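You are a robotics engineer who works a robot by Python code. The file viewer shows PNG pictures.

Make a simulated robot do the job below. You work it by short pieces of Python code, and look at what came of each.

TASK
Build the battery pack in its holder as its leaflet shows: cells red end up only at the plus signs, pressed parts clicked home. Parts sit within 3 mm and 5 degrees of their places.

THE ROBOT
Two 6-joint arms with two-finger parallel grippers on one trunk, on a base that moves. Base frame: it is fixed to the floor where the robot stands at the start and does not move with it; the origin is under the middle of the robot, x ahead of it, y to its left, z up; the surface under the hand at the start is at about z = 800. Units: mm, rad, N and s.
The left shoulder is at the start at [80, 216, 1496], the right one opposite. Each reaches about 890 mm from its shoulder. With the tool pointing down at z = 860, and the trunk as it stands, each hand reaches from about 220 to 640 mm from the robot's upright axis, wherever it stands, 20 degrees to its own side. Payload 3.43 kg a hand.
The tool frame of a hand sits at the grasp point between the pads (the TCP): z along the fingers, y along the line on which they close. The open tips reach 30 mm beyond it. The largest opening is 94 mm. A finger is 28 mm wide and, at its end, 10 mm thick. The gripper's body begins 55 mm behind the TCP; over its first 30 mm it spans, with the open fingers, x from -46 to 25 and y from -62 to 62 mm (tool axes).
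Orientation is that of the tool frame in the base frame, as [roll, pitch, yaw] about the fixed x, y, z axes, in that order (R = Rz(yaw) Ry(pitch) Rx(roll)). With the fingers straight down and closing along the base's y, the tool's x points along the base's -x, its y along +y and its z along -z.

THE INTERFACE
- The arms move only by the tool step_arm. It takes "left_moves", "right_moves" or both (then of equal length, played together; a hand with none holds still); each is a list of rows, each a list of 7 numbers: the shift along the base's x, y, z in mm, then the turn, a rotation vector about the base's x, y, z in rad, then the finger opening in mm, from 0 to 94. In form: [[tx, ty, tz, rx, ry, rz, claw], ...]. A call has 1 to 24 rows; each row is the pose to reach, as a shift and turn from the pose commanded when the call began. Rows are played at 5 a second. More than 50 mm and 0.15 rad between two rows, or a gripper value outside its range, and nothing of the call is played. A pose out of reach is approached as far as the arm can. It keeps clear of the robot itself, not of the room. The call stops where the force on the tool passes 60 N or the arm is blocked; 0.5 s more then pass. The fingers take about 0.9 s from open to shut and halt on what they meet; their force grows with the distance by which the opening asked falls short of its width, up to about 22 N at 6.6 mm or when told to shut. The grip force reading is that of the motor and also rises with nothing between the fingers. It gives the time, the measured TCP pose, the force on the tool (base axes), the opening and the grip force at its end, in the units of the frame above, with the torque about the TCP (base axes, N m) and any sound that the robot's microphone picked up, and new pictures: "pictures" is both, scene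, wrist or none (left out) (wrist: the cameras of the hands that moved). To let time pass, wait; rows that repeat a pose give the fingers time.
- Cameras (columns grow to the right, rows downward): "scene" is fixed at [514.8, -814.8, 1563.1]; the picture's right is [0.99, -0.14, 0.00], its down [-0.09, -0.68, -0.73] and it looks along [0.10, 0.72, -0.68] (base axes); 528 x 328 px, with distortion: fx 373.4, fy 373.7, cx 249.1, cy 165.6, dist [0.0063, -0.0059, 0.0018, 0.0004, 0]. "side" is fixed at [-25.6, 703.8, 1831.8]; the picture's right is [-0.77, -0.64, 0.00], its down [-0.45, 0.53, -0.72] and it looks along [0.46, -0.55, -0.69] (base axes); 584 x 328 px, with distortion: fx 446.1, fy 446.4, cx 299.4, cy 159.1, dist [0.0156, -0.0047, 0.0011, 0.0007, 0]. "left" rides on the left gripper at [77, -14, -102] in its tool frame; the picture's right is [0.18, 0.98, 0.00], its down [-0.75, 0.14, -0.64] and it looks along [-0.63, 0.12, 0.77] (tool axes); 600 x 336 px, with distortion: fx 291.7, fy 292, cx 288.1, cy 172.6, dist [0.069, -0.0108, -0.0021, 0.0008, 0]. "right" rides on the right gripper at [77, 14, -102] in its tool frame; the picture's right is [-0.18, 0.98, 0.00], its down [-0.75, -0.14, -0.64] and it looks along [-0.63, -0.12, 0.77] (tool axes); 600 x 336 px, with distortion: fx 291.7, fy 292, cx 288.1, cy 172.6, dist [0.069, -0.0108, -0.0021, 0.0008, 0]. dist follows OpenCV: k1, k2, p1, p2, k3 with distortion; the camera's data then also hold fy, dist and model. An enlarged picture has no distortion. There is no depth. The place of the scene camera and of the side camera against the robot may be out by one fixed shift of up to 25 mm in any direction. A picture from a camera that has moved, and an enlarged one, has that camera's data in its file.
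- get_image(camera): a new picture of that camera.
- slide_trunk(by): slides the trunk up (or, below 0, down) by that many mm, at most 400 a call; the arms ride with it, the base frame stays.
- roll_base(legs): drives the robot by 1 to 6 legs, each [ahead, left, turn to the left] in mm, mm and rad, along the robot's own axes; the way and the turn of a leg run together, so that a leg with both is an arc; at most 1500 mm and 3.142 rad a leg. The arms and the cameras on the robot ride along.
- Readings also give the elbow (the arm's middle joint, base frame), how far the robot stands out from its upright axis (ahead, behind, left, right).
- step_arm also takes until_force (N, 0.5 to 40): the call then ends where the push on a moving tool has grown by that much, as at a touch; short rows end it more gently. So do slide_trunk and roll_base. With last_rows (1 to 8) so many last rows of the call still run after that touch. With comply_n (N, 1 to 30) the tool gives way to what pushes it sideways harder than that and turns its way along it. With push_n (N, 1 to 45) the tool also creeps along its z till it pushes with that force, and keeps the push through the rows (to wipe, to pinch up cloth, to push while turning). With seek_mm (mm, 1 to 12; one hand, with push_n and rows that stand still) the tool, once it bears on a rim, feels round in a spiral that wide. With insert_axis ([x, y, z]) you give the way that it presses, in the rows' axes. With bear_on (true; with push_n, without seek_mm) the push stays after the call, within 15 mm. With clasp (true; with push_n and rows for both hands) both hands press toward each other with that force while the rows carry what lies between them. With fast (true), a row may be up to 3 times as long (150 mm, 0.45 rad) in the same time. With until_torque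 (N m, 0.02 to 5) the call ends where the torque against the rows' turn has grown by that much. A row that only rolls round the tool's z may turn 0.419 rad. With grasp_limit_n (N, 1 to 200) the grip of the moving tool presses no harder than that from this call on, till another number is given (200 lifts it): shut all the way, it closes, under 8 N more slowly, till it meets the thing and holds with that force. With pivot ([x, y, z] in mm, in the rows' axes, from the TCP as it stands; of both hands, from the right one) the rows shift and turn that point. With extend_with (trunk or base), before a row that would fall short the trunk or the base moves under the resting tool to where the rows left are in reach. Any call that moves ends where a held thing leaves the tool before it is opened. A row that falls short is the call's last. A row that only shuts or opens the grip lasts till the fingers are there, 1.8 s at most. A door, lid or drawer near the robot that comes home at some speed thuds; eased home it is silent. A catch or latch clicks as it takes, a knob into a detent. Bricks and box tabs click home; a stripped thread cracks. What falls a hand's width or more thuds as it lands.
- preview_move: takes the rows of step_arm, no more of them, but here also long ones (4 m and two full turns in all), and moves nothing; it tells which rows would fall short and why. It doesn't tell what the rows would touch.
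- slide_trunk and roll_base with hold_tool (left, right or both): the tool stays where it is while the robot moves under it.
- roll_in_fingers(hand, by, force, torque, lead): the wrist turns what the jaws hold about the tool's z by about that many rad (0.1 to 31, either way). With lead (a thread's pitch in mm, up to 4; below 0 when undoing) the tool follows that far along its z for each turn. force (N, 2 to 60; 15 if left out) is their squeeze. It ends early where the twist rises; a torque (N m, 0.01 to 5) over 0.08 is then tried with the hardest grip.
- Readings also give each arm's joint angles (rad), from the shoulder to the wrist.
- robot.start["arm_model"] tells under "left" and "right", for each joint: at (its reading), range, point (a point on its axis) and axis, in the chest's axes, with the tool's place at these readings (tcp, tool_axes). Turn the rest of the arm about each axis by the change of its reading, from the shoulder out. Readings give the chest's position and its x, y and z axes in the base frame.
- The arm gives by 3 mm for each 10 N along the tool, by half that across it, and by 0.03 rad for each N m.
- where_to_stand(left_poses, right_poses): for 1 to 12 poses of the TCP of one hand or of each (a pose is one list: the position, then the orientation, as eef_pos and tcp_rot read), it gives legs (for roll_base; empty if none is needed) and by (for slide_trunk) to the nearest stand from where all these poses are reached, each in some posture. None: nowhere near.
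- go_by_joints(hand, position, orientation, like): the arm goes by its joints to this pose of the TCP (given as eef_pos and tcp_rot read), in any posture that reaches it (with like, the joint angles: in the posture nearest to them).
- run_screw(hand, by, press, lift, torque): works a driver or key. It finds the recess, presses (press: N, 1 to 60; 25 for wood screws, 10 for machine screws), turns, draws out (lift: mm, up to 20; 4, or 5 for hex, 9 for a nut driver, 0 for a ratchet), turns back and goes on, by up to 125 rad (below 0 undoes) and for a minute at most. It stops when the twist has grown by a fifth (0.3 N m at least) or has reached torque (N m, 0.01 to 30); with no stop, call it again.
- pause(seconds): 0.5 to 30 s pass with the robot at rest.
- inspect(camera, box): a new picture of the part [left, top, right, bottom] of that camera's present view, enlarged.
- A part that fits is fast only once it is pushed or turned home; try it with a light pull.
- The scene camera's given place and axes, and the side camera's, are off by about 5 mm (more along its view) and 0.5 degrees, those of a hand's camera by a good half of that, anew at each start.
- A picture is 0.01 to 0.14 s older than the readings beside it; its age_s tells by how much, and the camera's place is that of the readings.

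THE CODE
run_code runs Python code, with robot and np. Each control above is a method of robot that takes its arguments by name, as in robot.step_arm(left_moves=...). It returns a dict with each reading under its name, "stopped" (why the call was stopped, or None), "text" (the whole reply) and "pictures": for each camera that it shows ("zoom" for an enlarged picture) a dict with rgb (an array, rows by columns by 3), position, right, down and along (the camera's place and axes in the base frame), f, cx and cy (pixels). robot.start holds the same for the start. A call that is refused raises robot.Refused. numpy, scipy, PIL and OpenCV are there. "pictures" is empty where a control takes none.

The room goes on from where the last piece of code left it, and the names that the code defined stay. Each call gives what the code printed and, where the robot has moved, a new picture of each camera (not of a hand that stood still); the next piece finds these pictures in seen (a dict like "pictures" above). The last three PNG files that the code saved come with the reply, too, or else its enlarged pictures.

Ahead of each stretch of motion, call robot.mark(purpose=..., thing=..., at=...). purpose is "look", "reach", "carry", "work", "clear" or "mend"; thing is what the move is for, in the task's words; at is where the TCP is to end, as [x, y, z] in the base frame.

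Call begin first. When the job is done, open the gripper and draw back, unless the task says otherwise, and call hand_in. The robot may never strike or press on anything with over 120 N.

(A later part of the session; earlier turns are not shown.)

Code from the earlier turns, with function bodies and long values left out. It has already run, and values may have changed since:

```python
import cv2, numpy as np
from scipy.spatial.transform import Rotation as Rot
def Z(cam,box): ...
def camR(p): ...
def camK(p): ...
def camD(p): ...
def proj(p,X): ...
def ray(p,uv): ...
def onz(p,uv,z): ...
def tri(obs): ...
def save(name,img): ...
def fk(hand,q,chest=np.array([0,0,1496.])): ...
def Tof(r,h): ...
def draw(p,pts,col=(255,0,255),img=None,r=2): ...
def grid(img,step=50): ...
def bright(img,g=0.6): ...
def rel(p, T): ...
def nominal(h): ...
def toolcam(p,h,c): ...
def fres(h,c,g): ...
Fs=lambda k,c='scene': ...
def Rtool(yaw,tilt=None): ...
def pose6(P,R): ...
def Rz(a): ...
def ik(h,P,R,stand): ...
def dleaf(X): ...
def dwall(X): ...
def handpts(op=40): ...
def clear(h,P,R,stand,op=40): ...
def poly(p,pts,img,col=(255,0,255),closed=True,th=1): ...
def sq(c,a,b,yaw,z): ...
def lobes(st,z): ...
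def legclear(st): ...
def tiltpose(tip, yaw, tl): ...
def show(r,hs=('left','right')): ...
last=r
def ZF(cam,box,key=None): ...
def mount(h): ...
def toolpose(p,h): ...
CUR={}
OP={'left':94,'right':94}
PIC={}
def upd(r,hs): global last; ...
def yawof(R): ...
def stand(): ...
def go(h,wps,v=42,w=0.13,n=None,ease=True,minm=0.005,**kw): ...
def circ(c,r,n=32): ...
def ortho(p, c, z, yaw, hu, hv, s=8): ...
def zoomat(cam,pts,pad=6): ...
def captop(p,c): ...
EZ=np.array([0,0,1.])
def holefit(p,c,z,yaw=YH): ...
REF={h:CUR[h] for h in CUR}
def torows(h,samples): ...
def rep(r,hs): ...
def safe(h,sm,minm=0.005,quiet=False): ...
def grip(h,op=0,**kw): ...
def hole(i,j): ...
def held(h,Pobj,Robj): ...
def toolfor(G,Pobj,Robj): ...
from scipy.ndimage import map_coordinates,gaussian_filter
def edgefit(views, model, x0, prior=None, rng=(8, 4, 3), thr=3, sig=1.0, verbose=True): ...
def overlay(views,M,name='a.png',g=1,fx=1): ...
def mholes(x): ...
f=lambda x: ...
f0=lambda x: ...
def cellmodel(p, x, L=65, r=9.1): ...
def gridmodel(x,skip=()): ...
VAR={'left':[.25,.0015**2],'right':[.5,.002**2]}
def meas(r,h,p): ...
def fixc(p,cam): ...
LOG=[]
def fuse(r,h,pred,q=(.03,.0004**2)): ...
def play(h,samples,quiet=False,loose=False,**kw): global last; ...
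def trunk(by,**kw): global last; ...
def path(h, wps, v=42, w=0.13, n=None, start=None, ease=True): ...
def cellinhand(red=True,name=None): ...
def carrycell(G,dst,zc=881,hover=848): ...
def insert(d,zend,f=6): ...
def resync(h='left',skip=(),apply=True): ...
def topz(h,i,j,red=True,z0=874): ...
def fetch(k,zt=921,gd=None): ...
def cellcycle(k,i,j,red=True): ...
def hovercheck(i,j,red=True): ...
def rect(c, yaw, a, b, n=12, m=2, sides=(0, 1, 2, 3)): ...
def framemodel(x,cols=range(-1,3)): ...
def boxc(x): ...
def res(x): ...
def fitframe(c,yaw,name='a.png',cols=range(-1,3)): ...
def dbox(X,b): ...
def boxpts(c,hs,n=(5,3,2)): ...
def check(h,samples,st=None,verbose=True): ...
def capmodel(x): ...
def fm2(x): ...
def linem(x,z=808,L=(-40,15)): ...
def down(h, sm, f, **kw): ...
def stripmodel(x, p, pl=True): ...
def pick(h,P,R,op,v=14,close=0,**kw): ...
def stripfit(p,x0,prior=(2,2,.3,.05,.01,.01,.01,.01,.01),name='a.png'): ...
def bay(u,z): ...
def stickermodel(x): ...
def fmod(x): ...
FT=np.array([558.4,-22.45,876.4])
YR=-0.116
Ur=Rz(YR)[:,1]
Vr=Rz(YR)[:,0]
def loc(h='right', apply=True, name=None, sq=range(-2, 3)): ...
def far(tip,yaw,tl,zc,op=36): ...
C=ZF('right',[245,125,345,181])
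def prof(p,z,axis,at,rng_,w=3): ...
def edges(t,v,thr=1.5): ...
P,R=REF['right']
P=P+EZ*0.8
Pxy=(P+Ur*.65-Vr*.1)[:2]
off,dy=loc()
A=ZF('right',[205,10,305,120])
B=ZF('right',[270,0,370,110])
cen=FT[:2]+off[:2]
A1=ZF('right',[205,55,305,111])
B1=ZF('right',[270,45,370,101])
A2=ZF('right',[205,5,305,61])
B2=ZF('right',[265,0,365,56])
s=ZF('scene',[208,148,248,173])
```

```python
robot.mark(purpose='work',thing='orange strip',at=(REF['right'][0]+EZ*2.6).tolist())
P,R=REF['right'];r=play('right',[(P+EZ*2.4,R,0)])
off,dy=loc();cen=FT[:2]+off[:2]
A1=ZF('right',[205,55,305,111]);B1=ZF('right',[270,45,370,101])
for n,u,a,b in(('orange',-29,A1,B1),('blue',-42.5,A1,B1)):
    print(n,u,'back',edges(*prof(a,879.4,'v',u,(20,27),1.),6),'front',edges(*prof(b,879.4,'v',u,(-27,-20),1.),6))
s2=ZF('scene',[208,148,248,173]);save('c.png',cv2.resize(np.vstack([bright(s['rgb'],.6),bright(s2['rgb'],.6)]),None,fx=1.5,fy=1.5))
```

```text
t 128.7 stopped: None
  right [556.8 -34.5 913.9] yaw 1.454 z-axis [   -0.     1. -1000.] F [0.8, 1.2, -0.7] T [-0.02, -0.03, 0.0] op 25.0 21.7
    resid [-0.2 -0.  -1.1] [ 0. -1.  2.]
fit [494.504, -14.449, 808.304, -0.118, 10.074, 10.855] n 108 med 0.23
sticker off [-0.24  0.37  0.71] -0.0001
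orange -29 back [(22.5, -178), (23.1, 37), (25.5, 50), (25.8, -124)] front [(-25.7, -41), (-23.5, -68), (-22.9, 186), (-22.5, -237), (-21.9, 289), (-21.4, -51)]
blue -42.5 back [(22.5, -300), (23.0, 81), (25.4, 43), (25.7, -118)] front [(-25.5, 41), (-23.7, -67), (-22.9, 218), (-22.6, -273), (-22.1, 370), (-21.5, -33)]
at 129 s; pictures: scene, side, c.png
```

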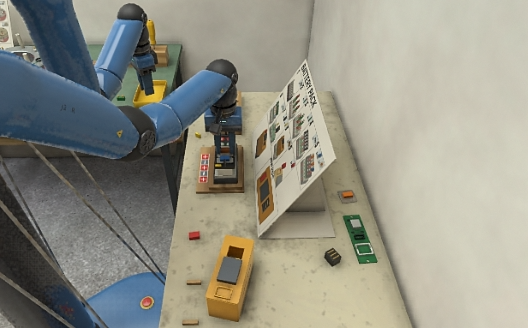

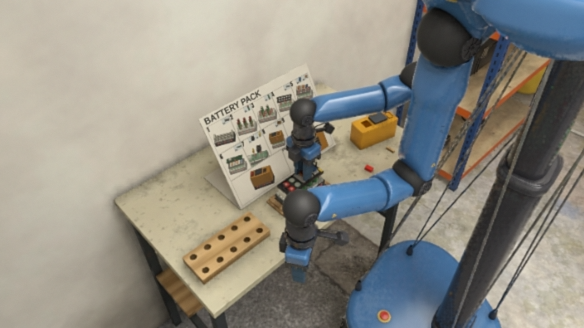

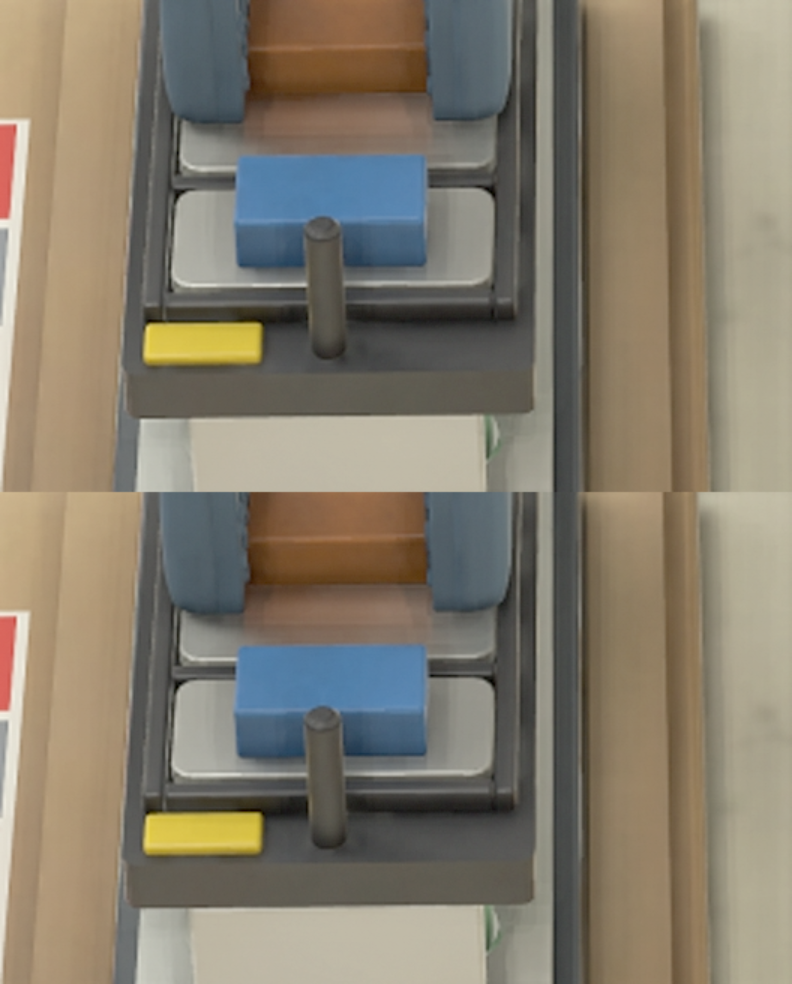

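```python
P,R=REF['right'];r=play('right',[(P+EZ*2.0,R,0)])
off,dy=loc();cen=FT[:2]+off[:2]
A1=ZF('right',[205,55,305,111]);B1=ZF('right',[270,45,370,101])
for n,u,a,b in(('orange',-29,A1,B1),('blue',-42.5,A1,B1)):
    print(n,u,'back',edges(*prof(a,879.4,'v',u,(20,27),1.),6),'front',edges(*prof(b,879.4,'v',u,(-27,-20),1.),6))
s3=ZF('scene',[208,148,248,173]);save('c.png',cv2.resize(np.hstack([bright(q_['rgb'][:,60:400],.6) for q_ in(s,s2,s3)]),None,fx=1.3,fy=1.3))
```

```text
t 129.2 stopped: None
  right [556.8 -34.3 915.7] yaw 1.454 z-axis [   -0.     1. -1000.] F [0.7, 0.0, -0.8] T [0.02, 0.01, -0.02] op 25.0 22.2
    resid [-0.2  0.7 -0.8] [0. 0. 2.]
fit [494.152, -14.545, 807.616, -0.117, 10.072, 10.857] n 107 med 0.24
sticker off [-0.59  0.27  0.02] 0.0
orange -29 back [(23.2, -185), (23.8, 42), (26.3, 56), (26.6, -142)] front [(-25.6, -52), (-25.3, 31), (-23.4, -67), (-22.7, 203), (-22.4, -260), (-21.7, 269)]
blue -42.5 back [(23.3, -315), (23.8, 77), (26.2, 40), (26.5, -122)] front [(-25.4, 37), (-23.5, -44), (-22.8, 132), (-22.5, -170), (-22.0, 322), (-21.0, 44), (-20.2, 34)]
at 129 s; pictures: scene, side, c.png
```

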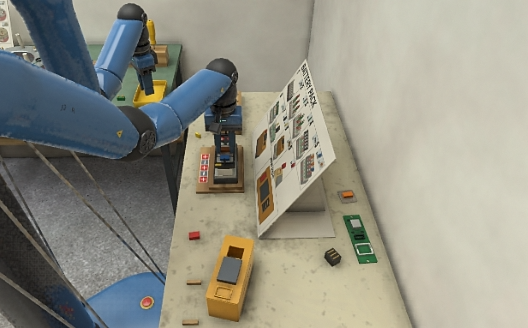

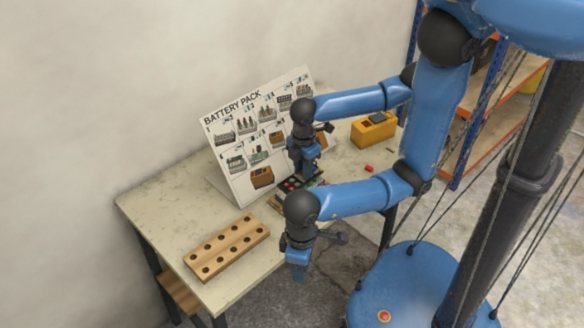

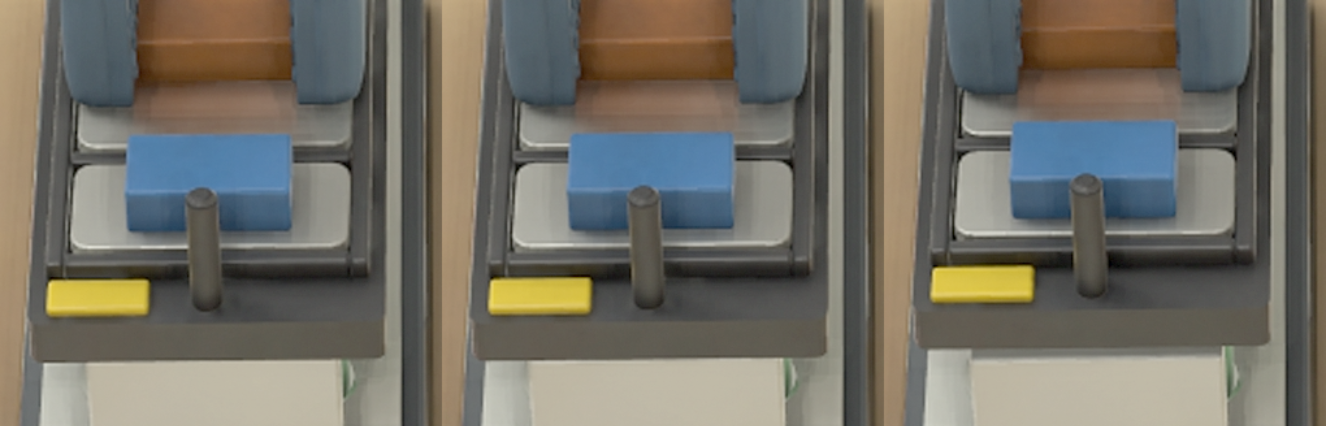

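```python
robot.mark(purpose='work',thing='frame',at=[556.8,-34.4,912.5])
P,R=REF['right'];r=down('right',[(P-EZ*z,R,0) for z in(2.5,5,7,9,11,12.5,14,15.5)],28)
off,dy=loc();cen=FT[:2]+off[:2]
s4=ZF('scene',[208,148,248,173]);save('c.png',cv2.resize(np.hstack([bright(q_['rgb'][:,60:400],.6) for q_ in(s,s3,s4)]),None,fx=1.3,fy=1.3))
save('a.png',cv2.resize(bright(ZF('side',[290,160,338,187])['rgb'],.6),None,fx=1.5,fy=1.5))
```

```text
t 131.2 stopped: None
  right [556.8 -34.3 902.9] yaw 1.455 z-axis [    0.     1. -1000.] F [-2.6, -6.1, 24.6] T [-0.19, 0.14, 0.01] op 25.0 22.0
    resid [ 0.2 -0.  12. ] [ 2. -3.  3.]
fit [494.153, -12.364, 798.332, -0.118, 10.078, 10.856] n 77 med 0.2
sticker off [-0.59  2.45 -9.26] -0.0005
at 131 s; pictures: scene, right, side, c.png, a.png
```

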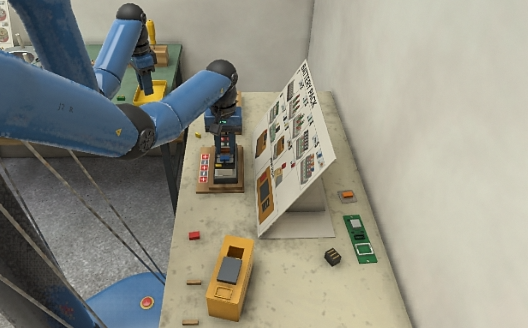

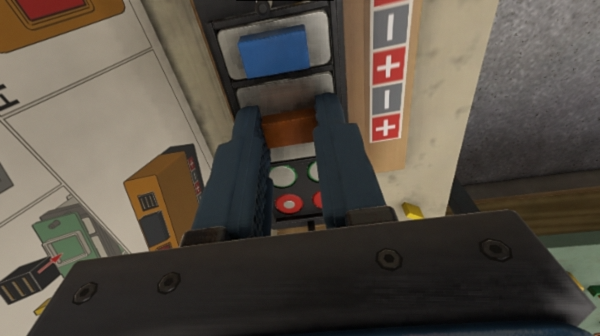

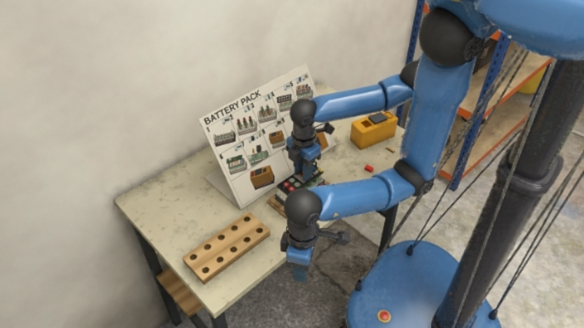

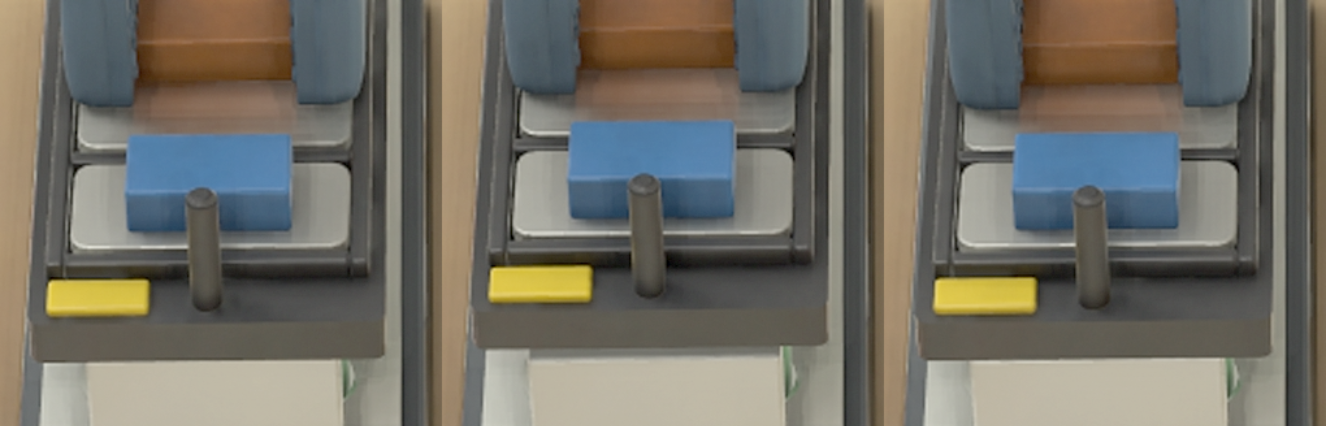

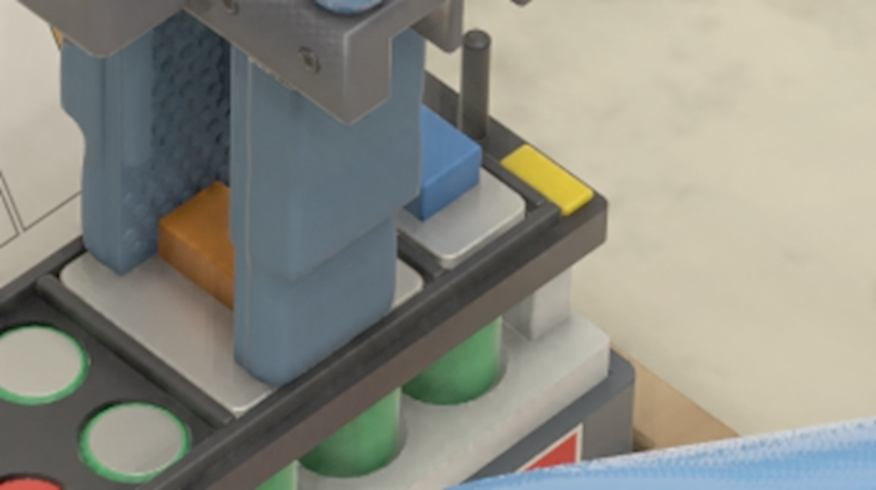

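```python
P=LOG[-1][1][0].copy();R=LOG[-1][1][1];REF['right']=(P,R);print(P)
def raw(h,sm,**kw):
    # loaded move: keep the commanded pose as the reference
    global last
    r=robot.step_arm(**{h+'_moves':torows(h,sm)},pictures='wrist',**kw);last=r;OP[h]=sm[-1][2]
    Pm,Rm=meas(r,h,r['pictures'][h]);CUR[h]=(Pm,Rm);REF[h]=(Pm,Rm) if r['stopped'] else sm[-1][:2];PIC[h]=fixc(r['pictures'][h],h);rep(r,[h]);return r
r=raw('right',[(P-EZ*3-Ur*.8,R,0),(P-EZ*6-Ur*1.6-Vr*.4,R,0)])
```

```text
[556.76 -34.31 900.21]
t 131.7 stopped: None
  right [556.8 -34.3 912.1] yaw 1.457 z-axis [    3.     3. -1000.] F [-1.9, -5.4, 35.3] T [-0.33, 0.18, 0.03] op 24.7 22.1
at 132 s; pictures: scene, side
```

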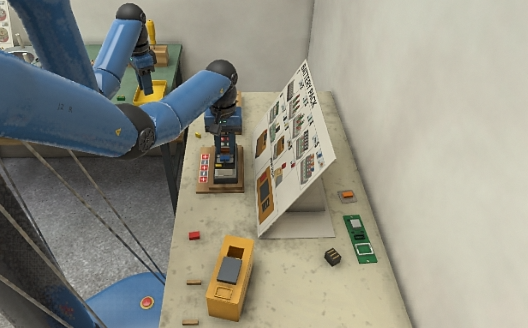

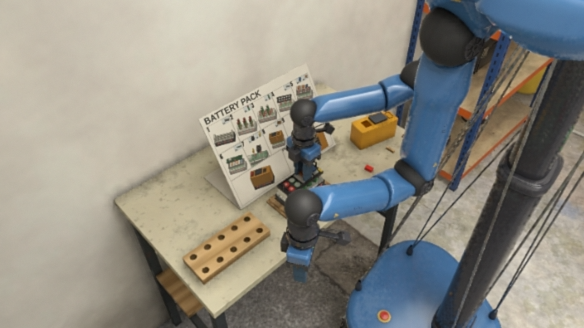

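```python
P0=np.array([556.8,-34.35,912.0]);R=REF['right'][1]
robot.mark(purpose='clear',thing='orange strip',at=[556.8,-34.4,926])
r=raw('right',[(P0-EZ*8-Ur*.7,R,0),(P0,R,0),(P0,R,32)])
VAR['right']=[.3,.001**2];CUR['right']=REF['right']
Pb=bay(-45,922.5)
robot.mark(purpose='work',thing='blue strip',at=bay(-45,917.5).tolist())
sm=path('right',[(P0+EZ*11,R,32,12),(bay(-22,928),None,14,12),(bay(-40,926),None,2,12),(Pb,None,2,8)])
r=play('right',safe('right',sm))
r=down('right',[(Pb-EZ*z,R,2) for z in(2.5,4.5,6.5,8.5,10.5)],9)
```

```text
t 132.8 stopped: None
  right [557.8 -34.1 912.2] yaw 1.456 z-axis [    4.     5. -1000.] F [1.1, -0.2, 1.7] T [0.0, -0.11, -0.02] op 31.5 0.0
Traceback (most recent call last):
  File "code27", line 22, in safe
    m,lf,wl=check(h,sm,verbose=not quiet)
            ~~~~~^^^^^^^^^^^^^^^^^^^^^^^^
  File "code51", line 11, in check
    c=clear(h,p,R,st,max(o,last[h+'_opening'] if o<1 else 0))
  File "code17", line 38, in clear
    k=ik(h,P,R,stand)
  File "code17", line 11, in ik
    q2=b-A-a1; q24=b+B-a2; q4=q24-q2
                   ~~~^~~
TypeError: unsupported operand type(s) for -: 'float' and 'dict'
at 133 s; pictures: scene, right, side
```

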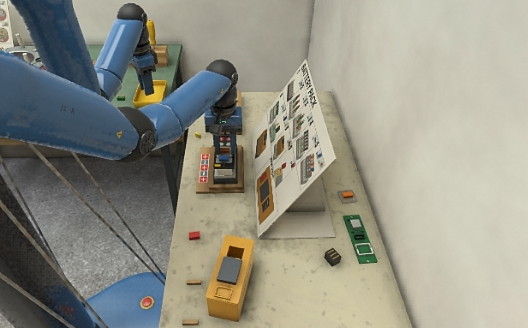

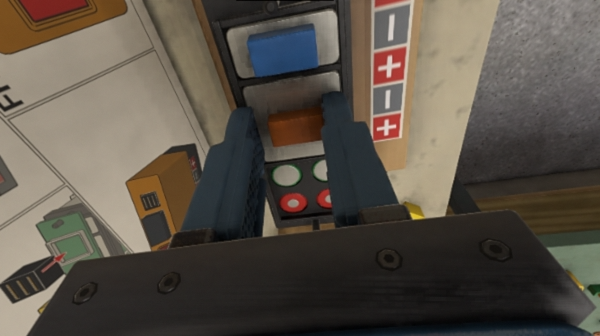

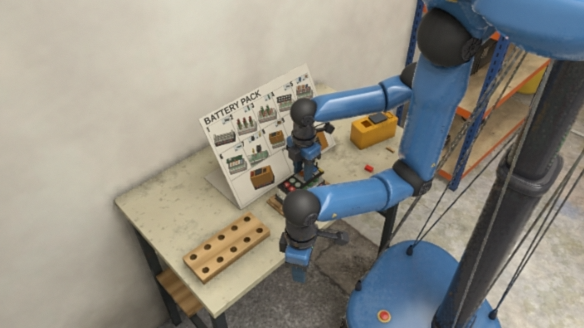

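```python
def _mkik():
    L1=np.hypot(174.2,319.9);L2=np.hypot(304.0,99.4)
    a1=np.arctan2(174.2,319.9)-0.39671; a2=np.arctan2(304.0,-99.4)-(0.39671+1.60605)
    def ik(h,P,R,stand):
        bx,by,hd,zc=stand; s=1 if h=='left' else -1
        Rb=Rz(hd); sh=np.array([bx,by,zc])+Rb@np.array([79.6,s*215.6,0])
        w=np.array(P,float)-205*R[:,2]; d=Rb.T@(w-sh); hh=np.hypot(d[0],d[1]); az=np.arctan2(d[1],d[0]); D=np.hypot(hh,d[2])
        if D>L1+L2-3.5 or D<150: return None
        b=np.arctan2(hh,-d[2]); A=np.arccos((L1**2+D*D-L2**2)/(2*L1*D)); B=np.arccos((L2**2+D*D-L1**2)/(2*L2*D))
        q2=b-A-a1; q24=b+B-a2; q4=q24-q2
        er=Rz(hd+az)@np.array([1.,0,0]); et=Rz(hd+az)@np.array([0,1.,0]); ez=np.array([0,0,1.])
        el=sh+L1*(np.sin(b-A)*er-np.cos(b-A)*ez)
        fa=np.sin(q24)*er-np.cos(q24)*ez
        q6=-np.arccos(np.clip(fa@R[:,2],-1,1))
        n=np.cross(fa,R[:,2]); n/=max(np.linalg.norm(n),1e-9)
        q5=np.arctan2(np.cross(et,n)@fa,et@n)
        q7=np.arctan2(np.cross(n,R[:,1])@(-R[:,2]),n@R[:,1])
        m=min(1.8675-abs(az),q2+1.15,2.16-q2,q4-0.035,2.5656-q4,2.007-abs(q6),3.0-abs(q7),2.86-abs(q5))
        return dict(q=np.array([az,q2,q4,q5,q6,q7]),m=m,sh=sh,el=el,w=w,fa=fa,D=D)
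    return ik
ik=_mkik()
def _mkleaf():
    LB0=np.array([615.,-283,798]);LB1=np.array([661.,135,798]);LT0=np.array([766.,-303,1065])
    e1=(LB1-LB0);l1=np.linalg.norm(e1);e1=e1/l1;e2=LT0-LB0;e2=e2-e1*(e1@e2);l2=np.linalg.norm(e2);e2=e2/l2
    def dleaf(X):
        Y=X-LB0;a=np.clip(Y@e1,0,l1);b=np.clip(Y@e2,0,l2)
        return np.linalg.norm(Y-a[:,None]*e1-b[:,None]*e2,axis=1)
    return dleaf
dleaf=_mkleaf()
print(loc())
R=REF['right'][1]
sm=path('right',[(P0+EZ*11,R,32,12),(bay(-22,928),None,14,12),(bay(-40,926),None,2,12),(Pb,None,2,8)])
r=play('right',safe('right',sm));print(loc())
```

```text
fit [493.072, -13.999, 806.554, -0.119, 10.116, 10.858] n 107 med 0.18
sticker off [-1.67  0.82 -1.04] -0.0014
(array([-1.67,  0.82, -1.04]), np.float64(-0.001395964119726048))
rows 6 joint margin 0.357@4 leaf 96@0 wall 350 {'cover': 238}
t 134.3 stopped: None
  right [553.3 -67.1 922.8] yaw 1.454 z-axis [   -0.     0. -1000.] F [-0.2, -0.4, -0.7] T [-0.01, -0.03, -0.01] op 25.0 22.6
    resid [0.4 0.1 0.8] [-3. -0. -3.]
fit [494.781, -14.742, 807.636, -0.114, 10.07, 10.858] n 124 med 0.22
sticker off [0.04 0.08 0.04] 0.0039
(array([0.04, 0.08, 0.04]), np.float64(0.003886672807177388))
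at 134 s; pictures: scene, right, side, 295_zoom.png, 298_zoom.png
```

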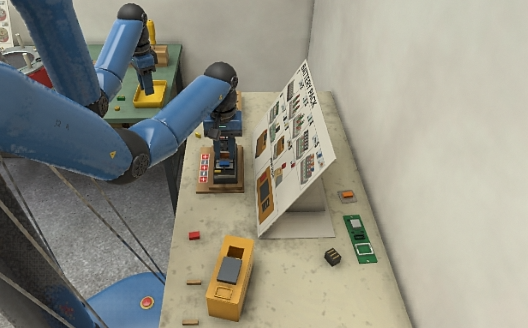

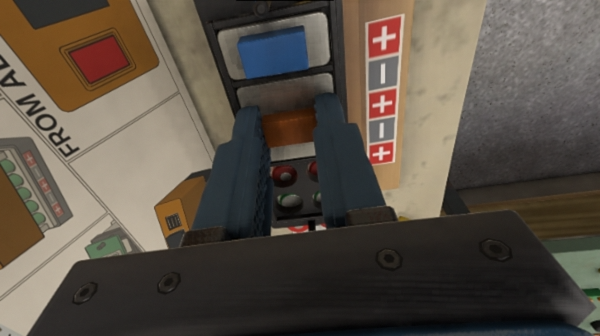

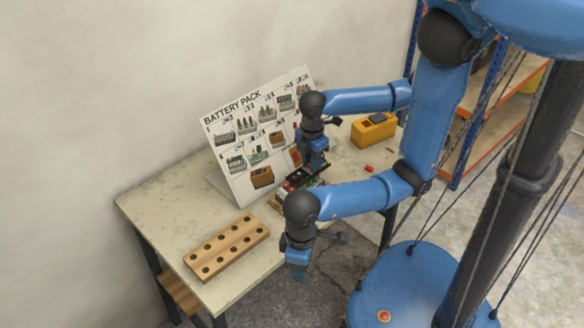

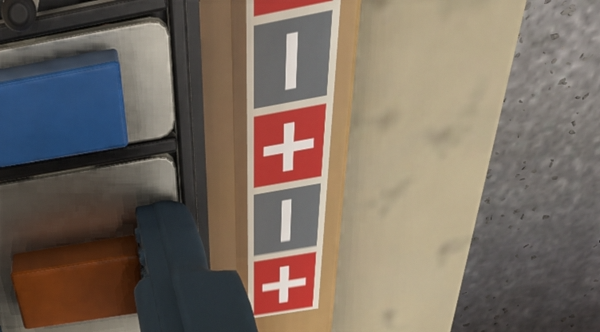

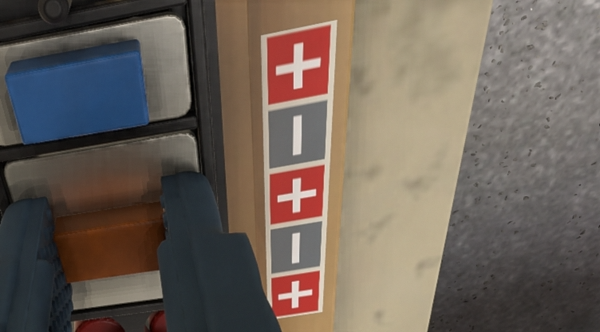

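```python
s5=ZF('scene',[195,135,265,195]);s6=ZF('side',[272,155,340,205]);h5=ZF('right',[195,0,375,240])
save('a.png',np.hstack([bright(s5['rgb'],.7),bright(s6['rgb'],.7)]));save('b.png',cv2.resize(bright(h5['rgb'],.55),None,fx=2,fy=2))
print(last['text'])
```

```text
Traceback (most recent call last):
  File "code80", line 3, in <module>
    save('a.png',np.hstack([bright(s5['rgb'],.7),bright(s6['rgb'],.7)]));save('b.png',cv2.resize(bright(h5['rgb'],.55),None,fx=2,fy=2))
                 ~~~~~~~~~^^^^^^^^^^^^^^^^^^^^^^^^^^^^^^^^^^^^^^^^^^^^^
ValueError: all the input array dimensions except for the concatenation axis must match exactly, but along dimension 0, the array at index 0 has size 328 and the array at index 1 has size 327
at 134 s; pictures: 300_zoom.png, 301_zoom.png, 302_zoom.png
```

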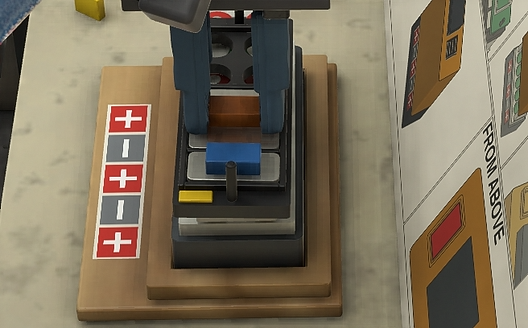

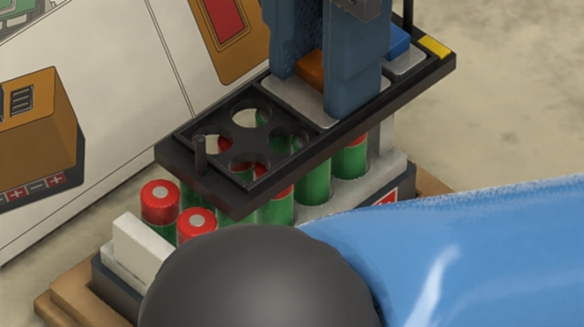

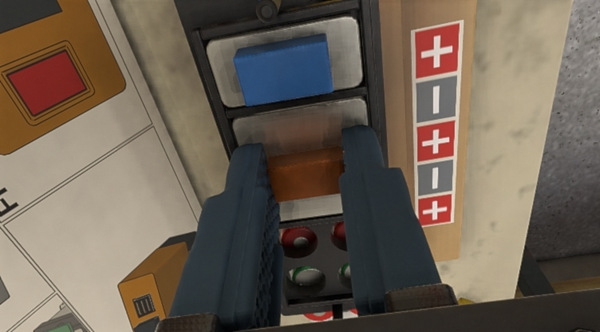

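```python
def ribmodel(x):
    c=np.array(x[:3]);R=Rz(x[3])@Rot.from_rotvec([x[4],x[5],0]).as_matrix();out=[]
    L=lambda a,b,n=14:c+np.linspace(a,b,n)@R.T
    for s_ in(-1,1):
        out.append((L([s_*25.35,-58,3],[s_*25.35,-30,3]),0))
        out.append((L([s_*28,-66,0],[s_*28,-30,0]),0)) if s_>0 else None
    out.append((L([-12,13.2,3],[9,13.2,3]),0))
    for v_,u_ in((12,24),(12,48)):
        t=np.linspace(-2.4,-.7,12);out.append((c+np.c_[v_+9.515*np.cos(t),u_+9.515*np.sin(t),0*t]@R.T,0)) if u_==48 else None
        t=np.linspace(.3,2.8,16);out.append((c+np.c_[v_+9.515*np.cos(t),u_+9.515*np.sin(t),0*t]@R.T,0))
    out.append((L([-20,-34.85,3],[20,-34.85,3]),0));out.append((L([-20,-58.85,3],[20,-58.85,3]),0))
    return out
P,R=CUR['right'];c0=P+R@np.array([0,0,36.2])+Ur*12
pz=ZF('right',[210,0,360,225])
xr=edgefit([pz],ribmodel,[*c0,YR,0,0],prior=[2,2,2,.02,.02,.01],rng=(4,3,2),thr=1.,sig=.7)
overlay([pz],ribmodel(xr),'a.png',g=.5,fx=2.2);print(xr[:3]-c0)
# compare with the picture taken when it was seated
q=ZF('right',[205,0,365,190]);save('b.png',cv2.resize(bright(q['rgb'],.6),None,fx=1.6,fy=1.6))
```

```text
fit [555.21, -54.864, 887.27, -0.121, -0.007, 0.091] n 108 med 0.45
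[0.48 0.3  0.69]
at 134 s; pictures: a.png, b.png
```

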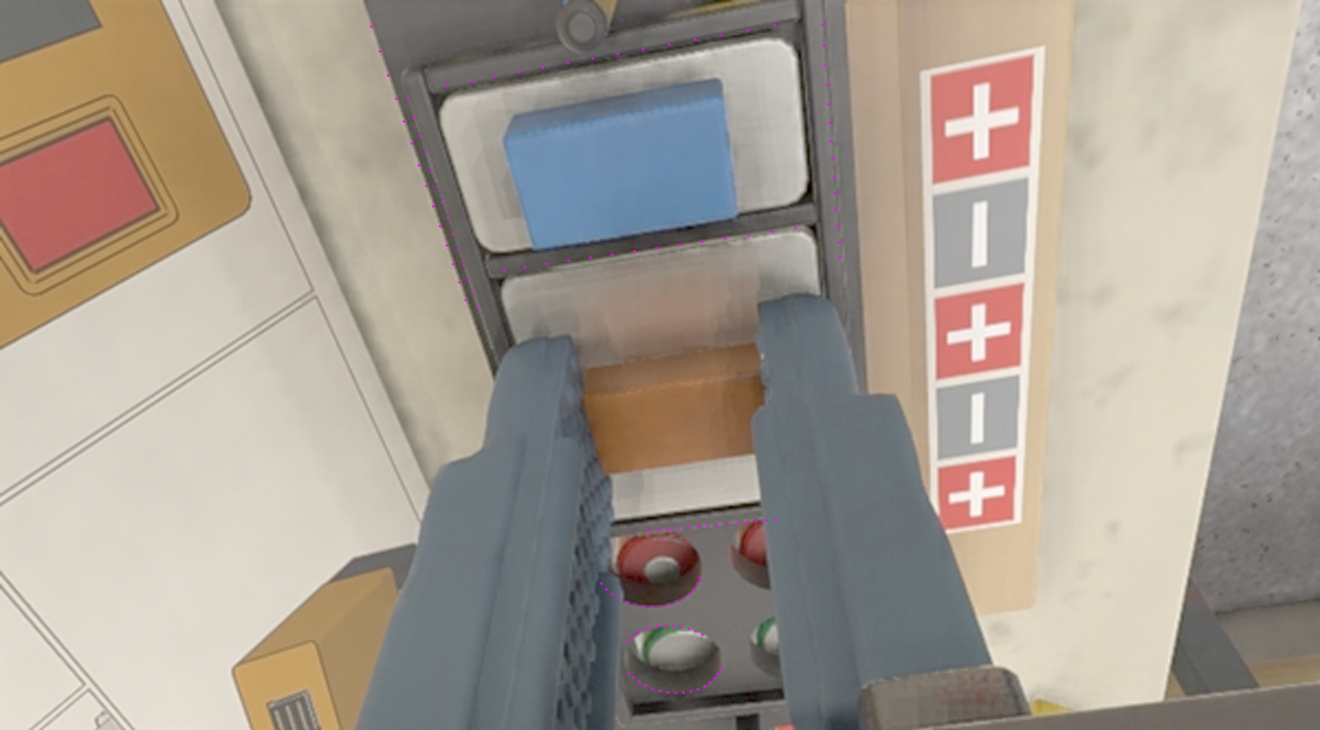

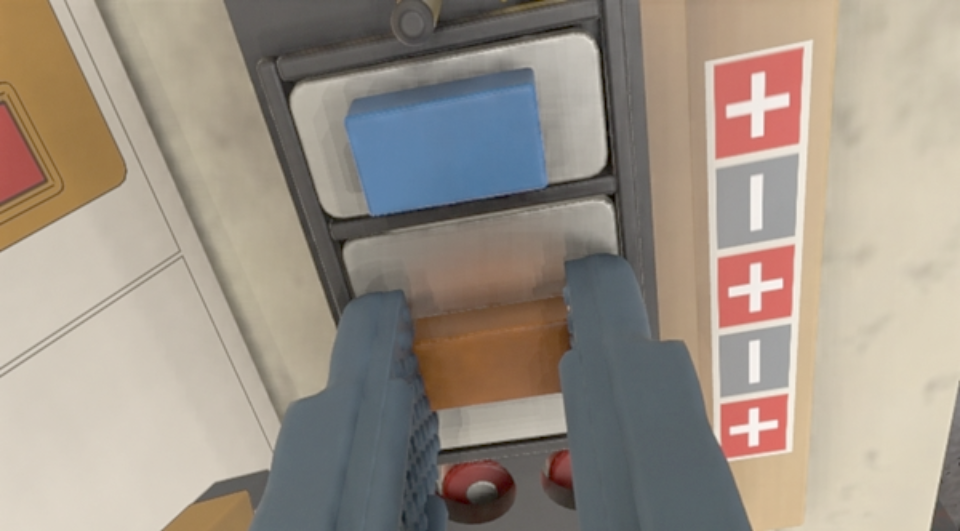

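```python
xr=edgefit([pz],ribmodel,[*c0,YR,0,0],prior=[2,2,2,.02,.02,.0001],rng=(4,3,2),thr=1.,sig=.7);print(xr[:3]-c0)
overlay([pz],ribmodel(xr),'b.png',g=.5,fx=2.2)
Gr=held('right',xr[:3],Rz(xr[3]))
P,R=REF['right'];Pt,_=toolfor(Gr,np.r_[FT[:2],889],Rz(xr[3]));Rt=Rz(YR+.002-xr[3])@R;print(Pt)
robot.mark(purpose='mend',thing='frame',at=[*Pt[:2].tolist(),912.5])
r=play('right',path('right',[(P+EZ*4+Ur*3,R,0,8),(Pt+EZ*1.5-Ur*4,Rt,0,20),(Pt,Rt,0,8)]))
off,dy=loc()
pz=ZF('right',[210,0,360,225]);P,R=CUR['right']
xr2=edgefit([pz],ribmodel,[*(P+R@Gr[0]),YR,xr[4],0],prior=[2,2,2,.02,.02,.0001],rng=(4,3,2),thr=1.,sig=.7)
print('frame - seat',(xr2[:3]-FT-off)@Rz(YR),xr2[3]-YR-dy)
overlay([pz],ribmodel(xr2),'a.png',g=.5,fx=2.2)
save('c.png',cv2.resize(bright(ZF('side',[280,155,340,189])['rgb'],.6),None,fx=1.5,fy=1.5))
```

```text
fit [555.186, -54.5, 885.918, -0.12, -0.007, 0.0] n 96 med 0.34
[ 0.46  0.67 -0.66]
[556.56 -35.05 925.86]
t 135.6 stopped: None
  right [556.6 -34.9 925.8] yaw 1.460 z-axis [   -0.    -0. -1000.] F [0.8, 0.2, -0.9] T [0.0, -0.01, 0.0] op 25.1 22.1
    heard: pop
    resid [ 0.1  0.4 -0.2] [-4. -1.  1.]
fit [495.204, -14.457, 808.186, -0.116, 10.073, 10.858] n 107 med 0.23
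sticker off [0.46 0.36 0.59] 0.0018
fit [558.999, -22.842, 890.118, -0.128, 0.008, -0.0] n 70 med 0.58
frame - seat [ 0.23 -0.73 13.12] -0.013295867194844407
at 136 s; pictures: scene, right, side, b.png, a.png, c.png
```

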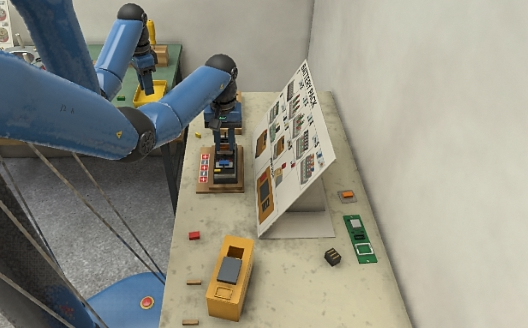

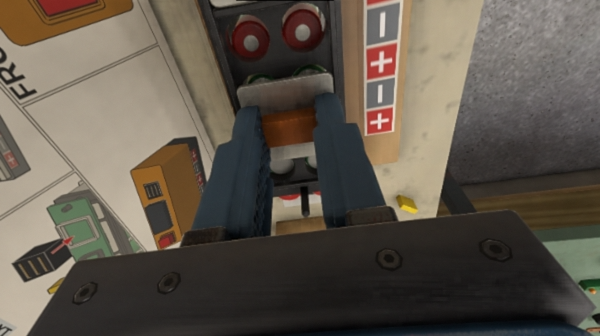

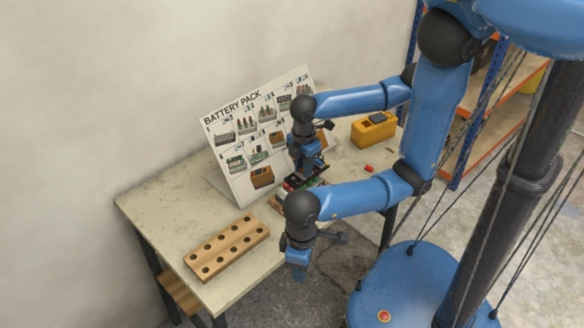

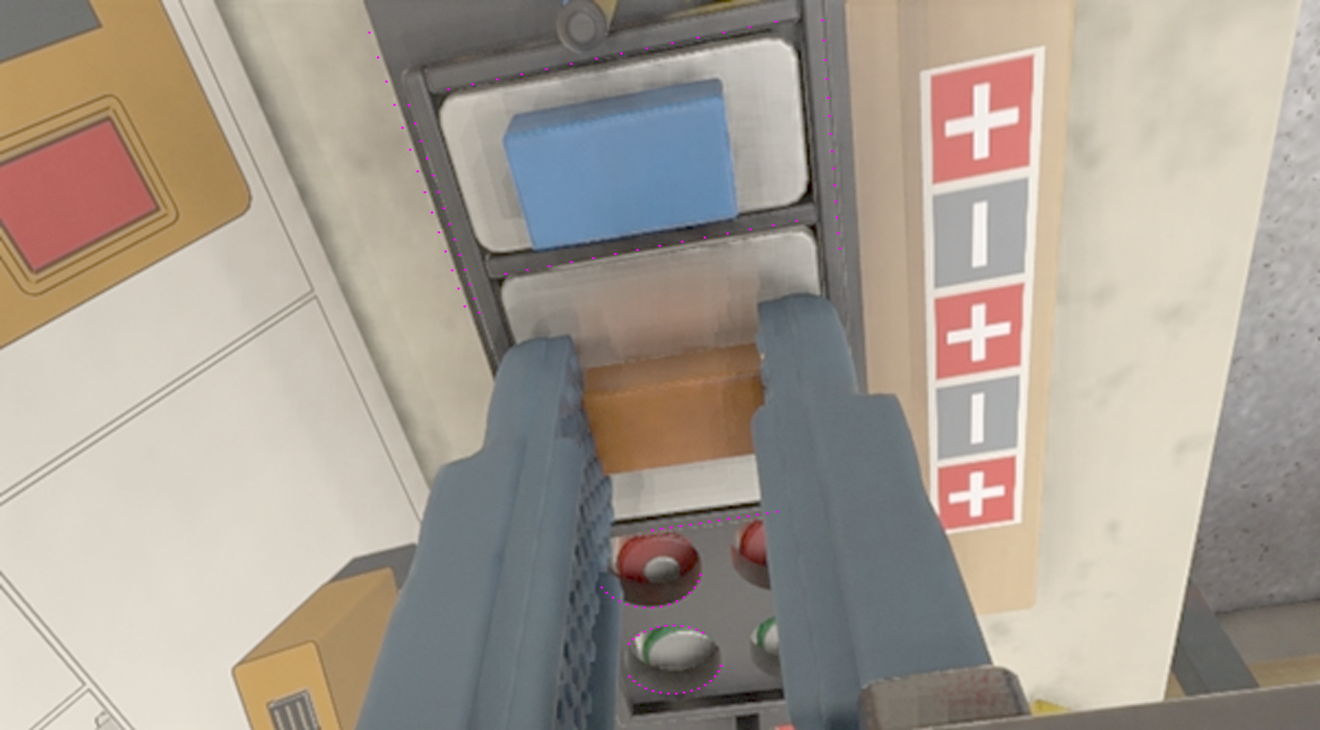

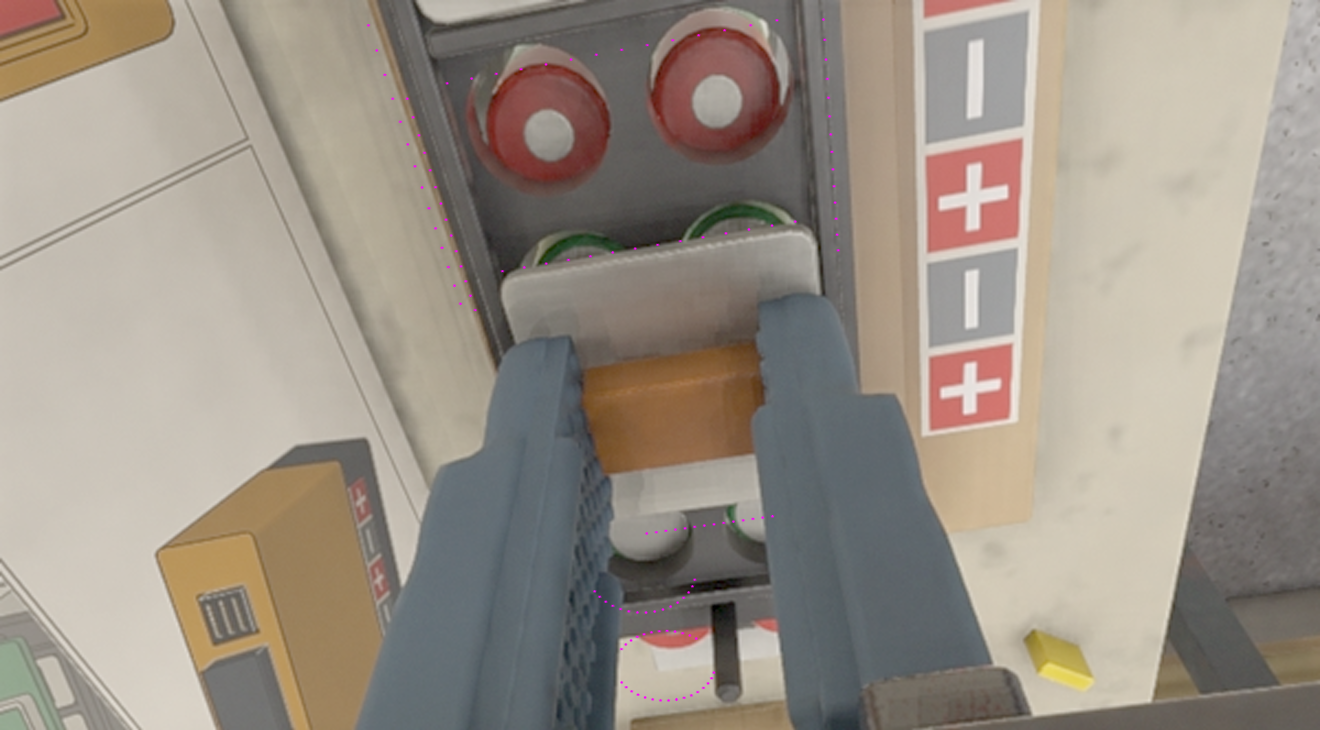

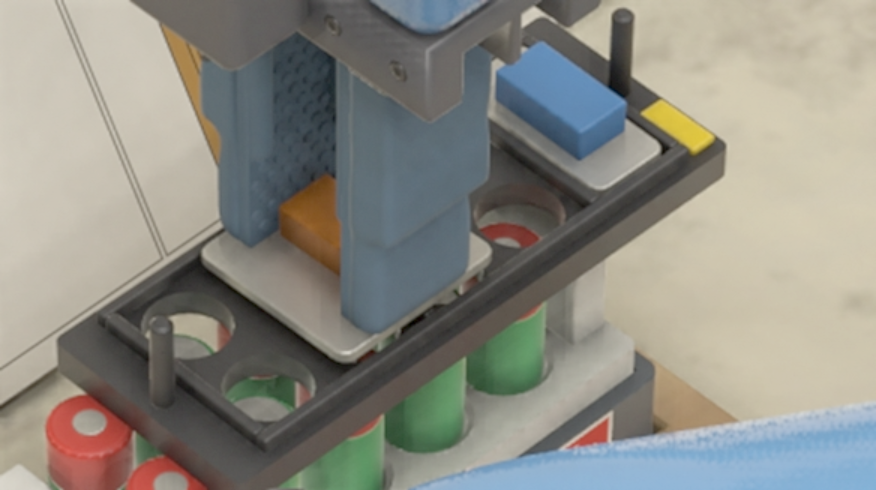

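```python
def ribmodel2(x):
    c=np.array(x[:3]);R=Rz(x[3]);out=[]
    L=lambda a,b,n=14:c+np.linspace(a,b,n)@R.T
    for s_ in(-1,1): out.append((L([s_*25.35,-36,3],[s_*25.35,0,3]),0))
    out.append((L([-20,-34.85,3],[20,-34.85,3]),0))
    for v_ in(-12,12):
        t=np.linspace(.2,2.9,18);out.append((c+np.c_[v_+9.515*np.cos(t),-24+9.515*np.sin(t),0*t]@R.T,0))
        t=np.linspace(3.6,5.8,18);out.append((c+np.c_[v_+9.515*np.cos(t),-24+9.515*np.sin(t),0*t]@R.T,0))
        t=np.linspace(4.2,5.2,10);out.append((c+np.c_[v_+9.515*np.cos(t),0+9.515*np.sin(t),0*t]@R.T,0))
    t=np.linspace(.3,2.8,16);out.append((c+np.c_[12+9.515*np.cos(t),48+9.515*np.sin(t),0*t]@R.T,0))
    out.append((L([-6,70.8,0],[14,70.8,0]),0))
    return out
pz1=ZF('right',[205,0,360,87]);im,_=ortho(pz,bay(-30,0),884.4,YR+np.pi/2,36,60,8);save('b.png',grid(bright(im,.55),40))
xr3=edgefit([pz,pz1],ribmodel2,[555.2,-54.5,884.6,-.12],prior=[2,2,.5,.02],rng=(6,4,3,2),thr=1.,sig=.7)
overlay([pz1,pz],ribmodel2(xr3),'a.png',g=.5,fx=1.8);print((xr3[:3]-FT-off)@Rz(YR))
ps_=ZF('right',[230,40,350,150]);P,R=CUR['right']
def plm(x):
    c=np.array(x[:3]);out=[(e,0) for e in rect(c,x[3],22,22,20,4,(3,))]
    L=lambda a,b,n=8:c+np.linspace(a,b,n)@Rz(x[3]).T
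    return out+[(L([22,-19,0],[22,-14,0]),0),(L([-22,-19,0],[-22,-14,0]),0),(L([-10,22,0],[8,22,0]),0)]
xp=edgefit([ps_],plm,[*(P+R@[-.8,0,33.5]),YR],prior=[1,1,1,.02],rng=(5,3,2));overlay([ps_],plm(xp),'c.png',g=.6,fx=1.5);print(R.T@(xp[:3]-P),xp[3]-yawof(R)+np.pi/2)
```

```text
fit [554.734, -54.555, 884.664, -0.124] n 126 med 0.62
[ -0.34 -32.73   7.67]
fit [556.89, -34.055, 892.093, -0.128] n 40 med 0.23
[-0.92 -0.19 33.71] -0.01643033200393962
at 136 s; pictures: b.png, a.png, c.png
```

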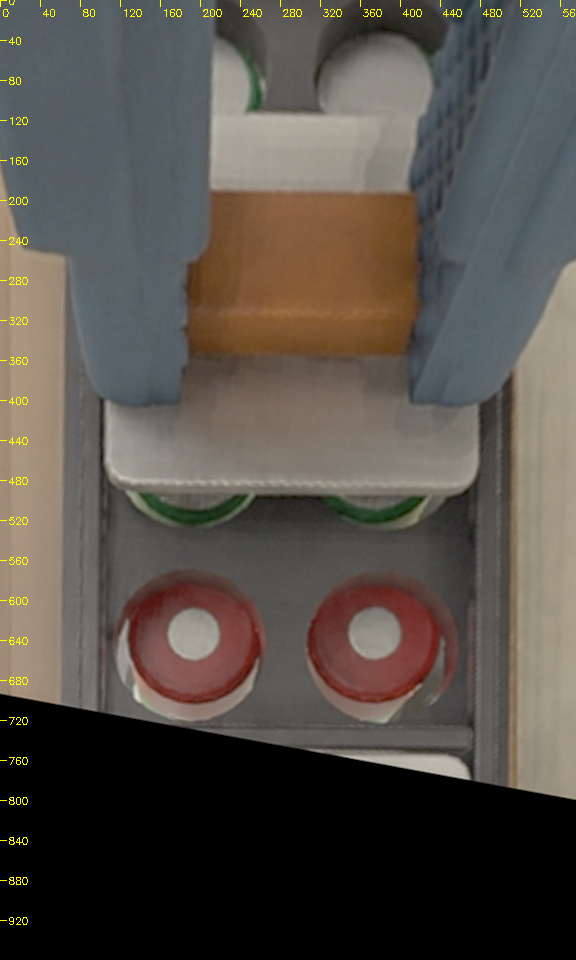

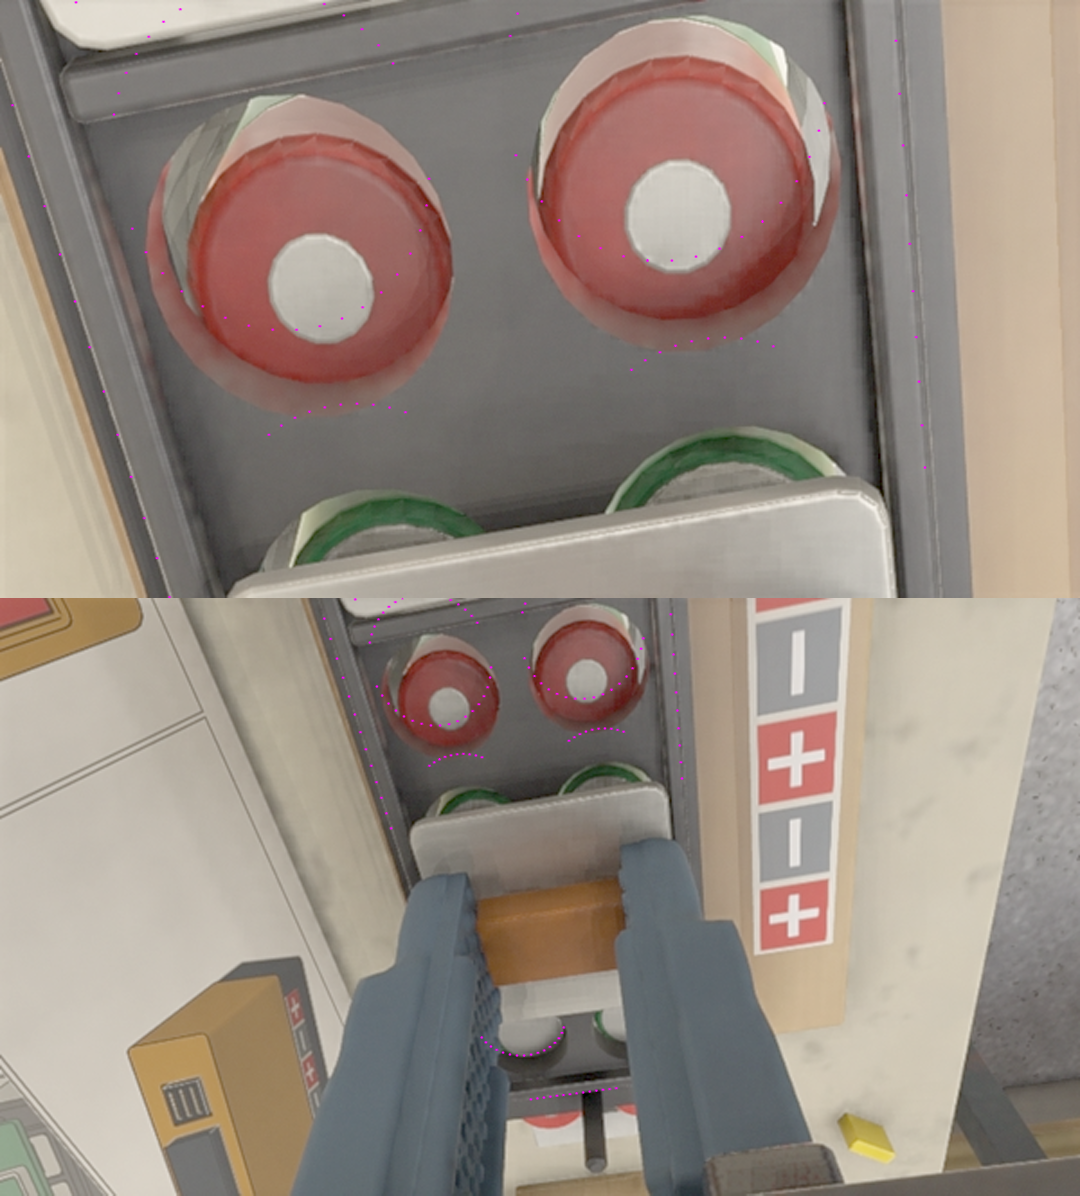

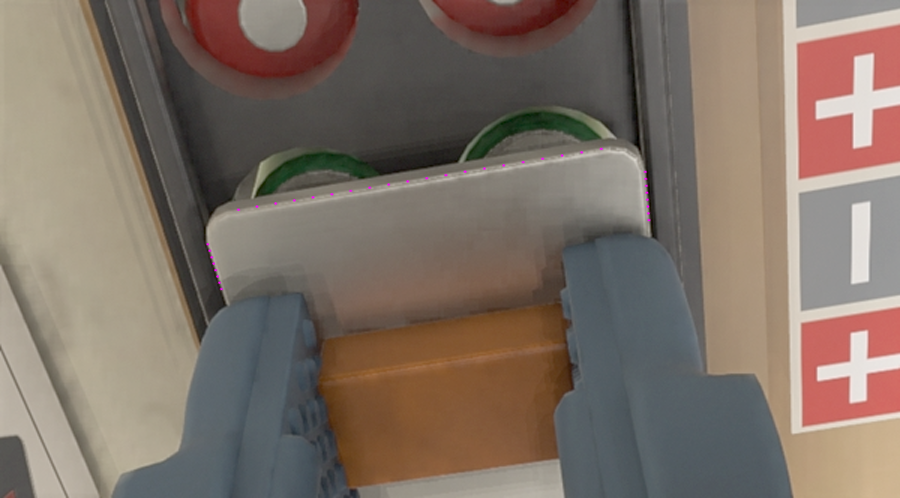

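```python
xr3=edgefit([pz,pz1],ribmodel2,[*(FT+Ur*-26.6)[:2],884.8,-.122],prior=[2,2,.5,.02],rng=(6,4,3,2),thr=1.,sig=.7)
overlay([pz1,pz],ribmodel2(xr3),'a.png',g=.5,fx=1.8);print((xr3[:3]-FT-off)@Rz(YR))
print('strip - frame',(xp[:3]-xr3[:3])@Rz(xr3[3]),xp[3]-xr3[3])
```

```text
fit [555.169, -48.892, 884.644, -0.126] n 239 med 0.58
[ -0.56 -27.05   7.65]
strip - frame [-0.15 14.94  7.45] -0.0019316945227947913
at 136 s; pictures: a.png
```

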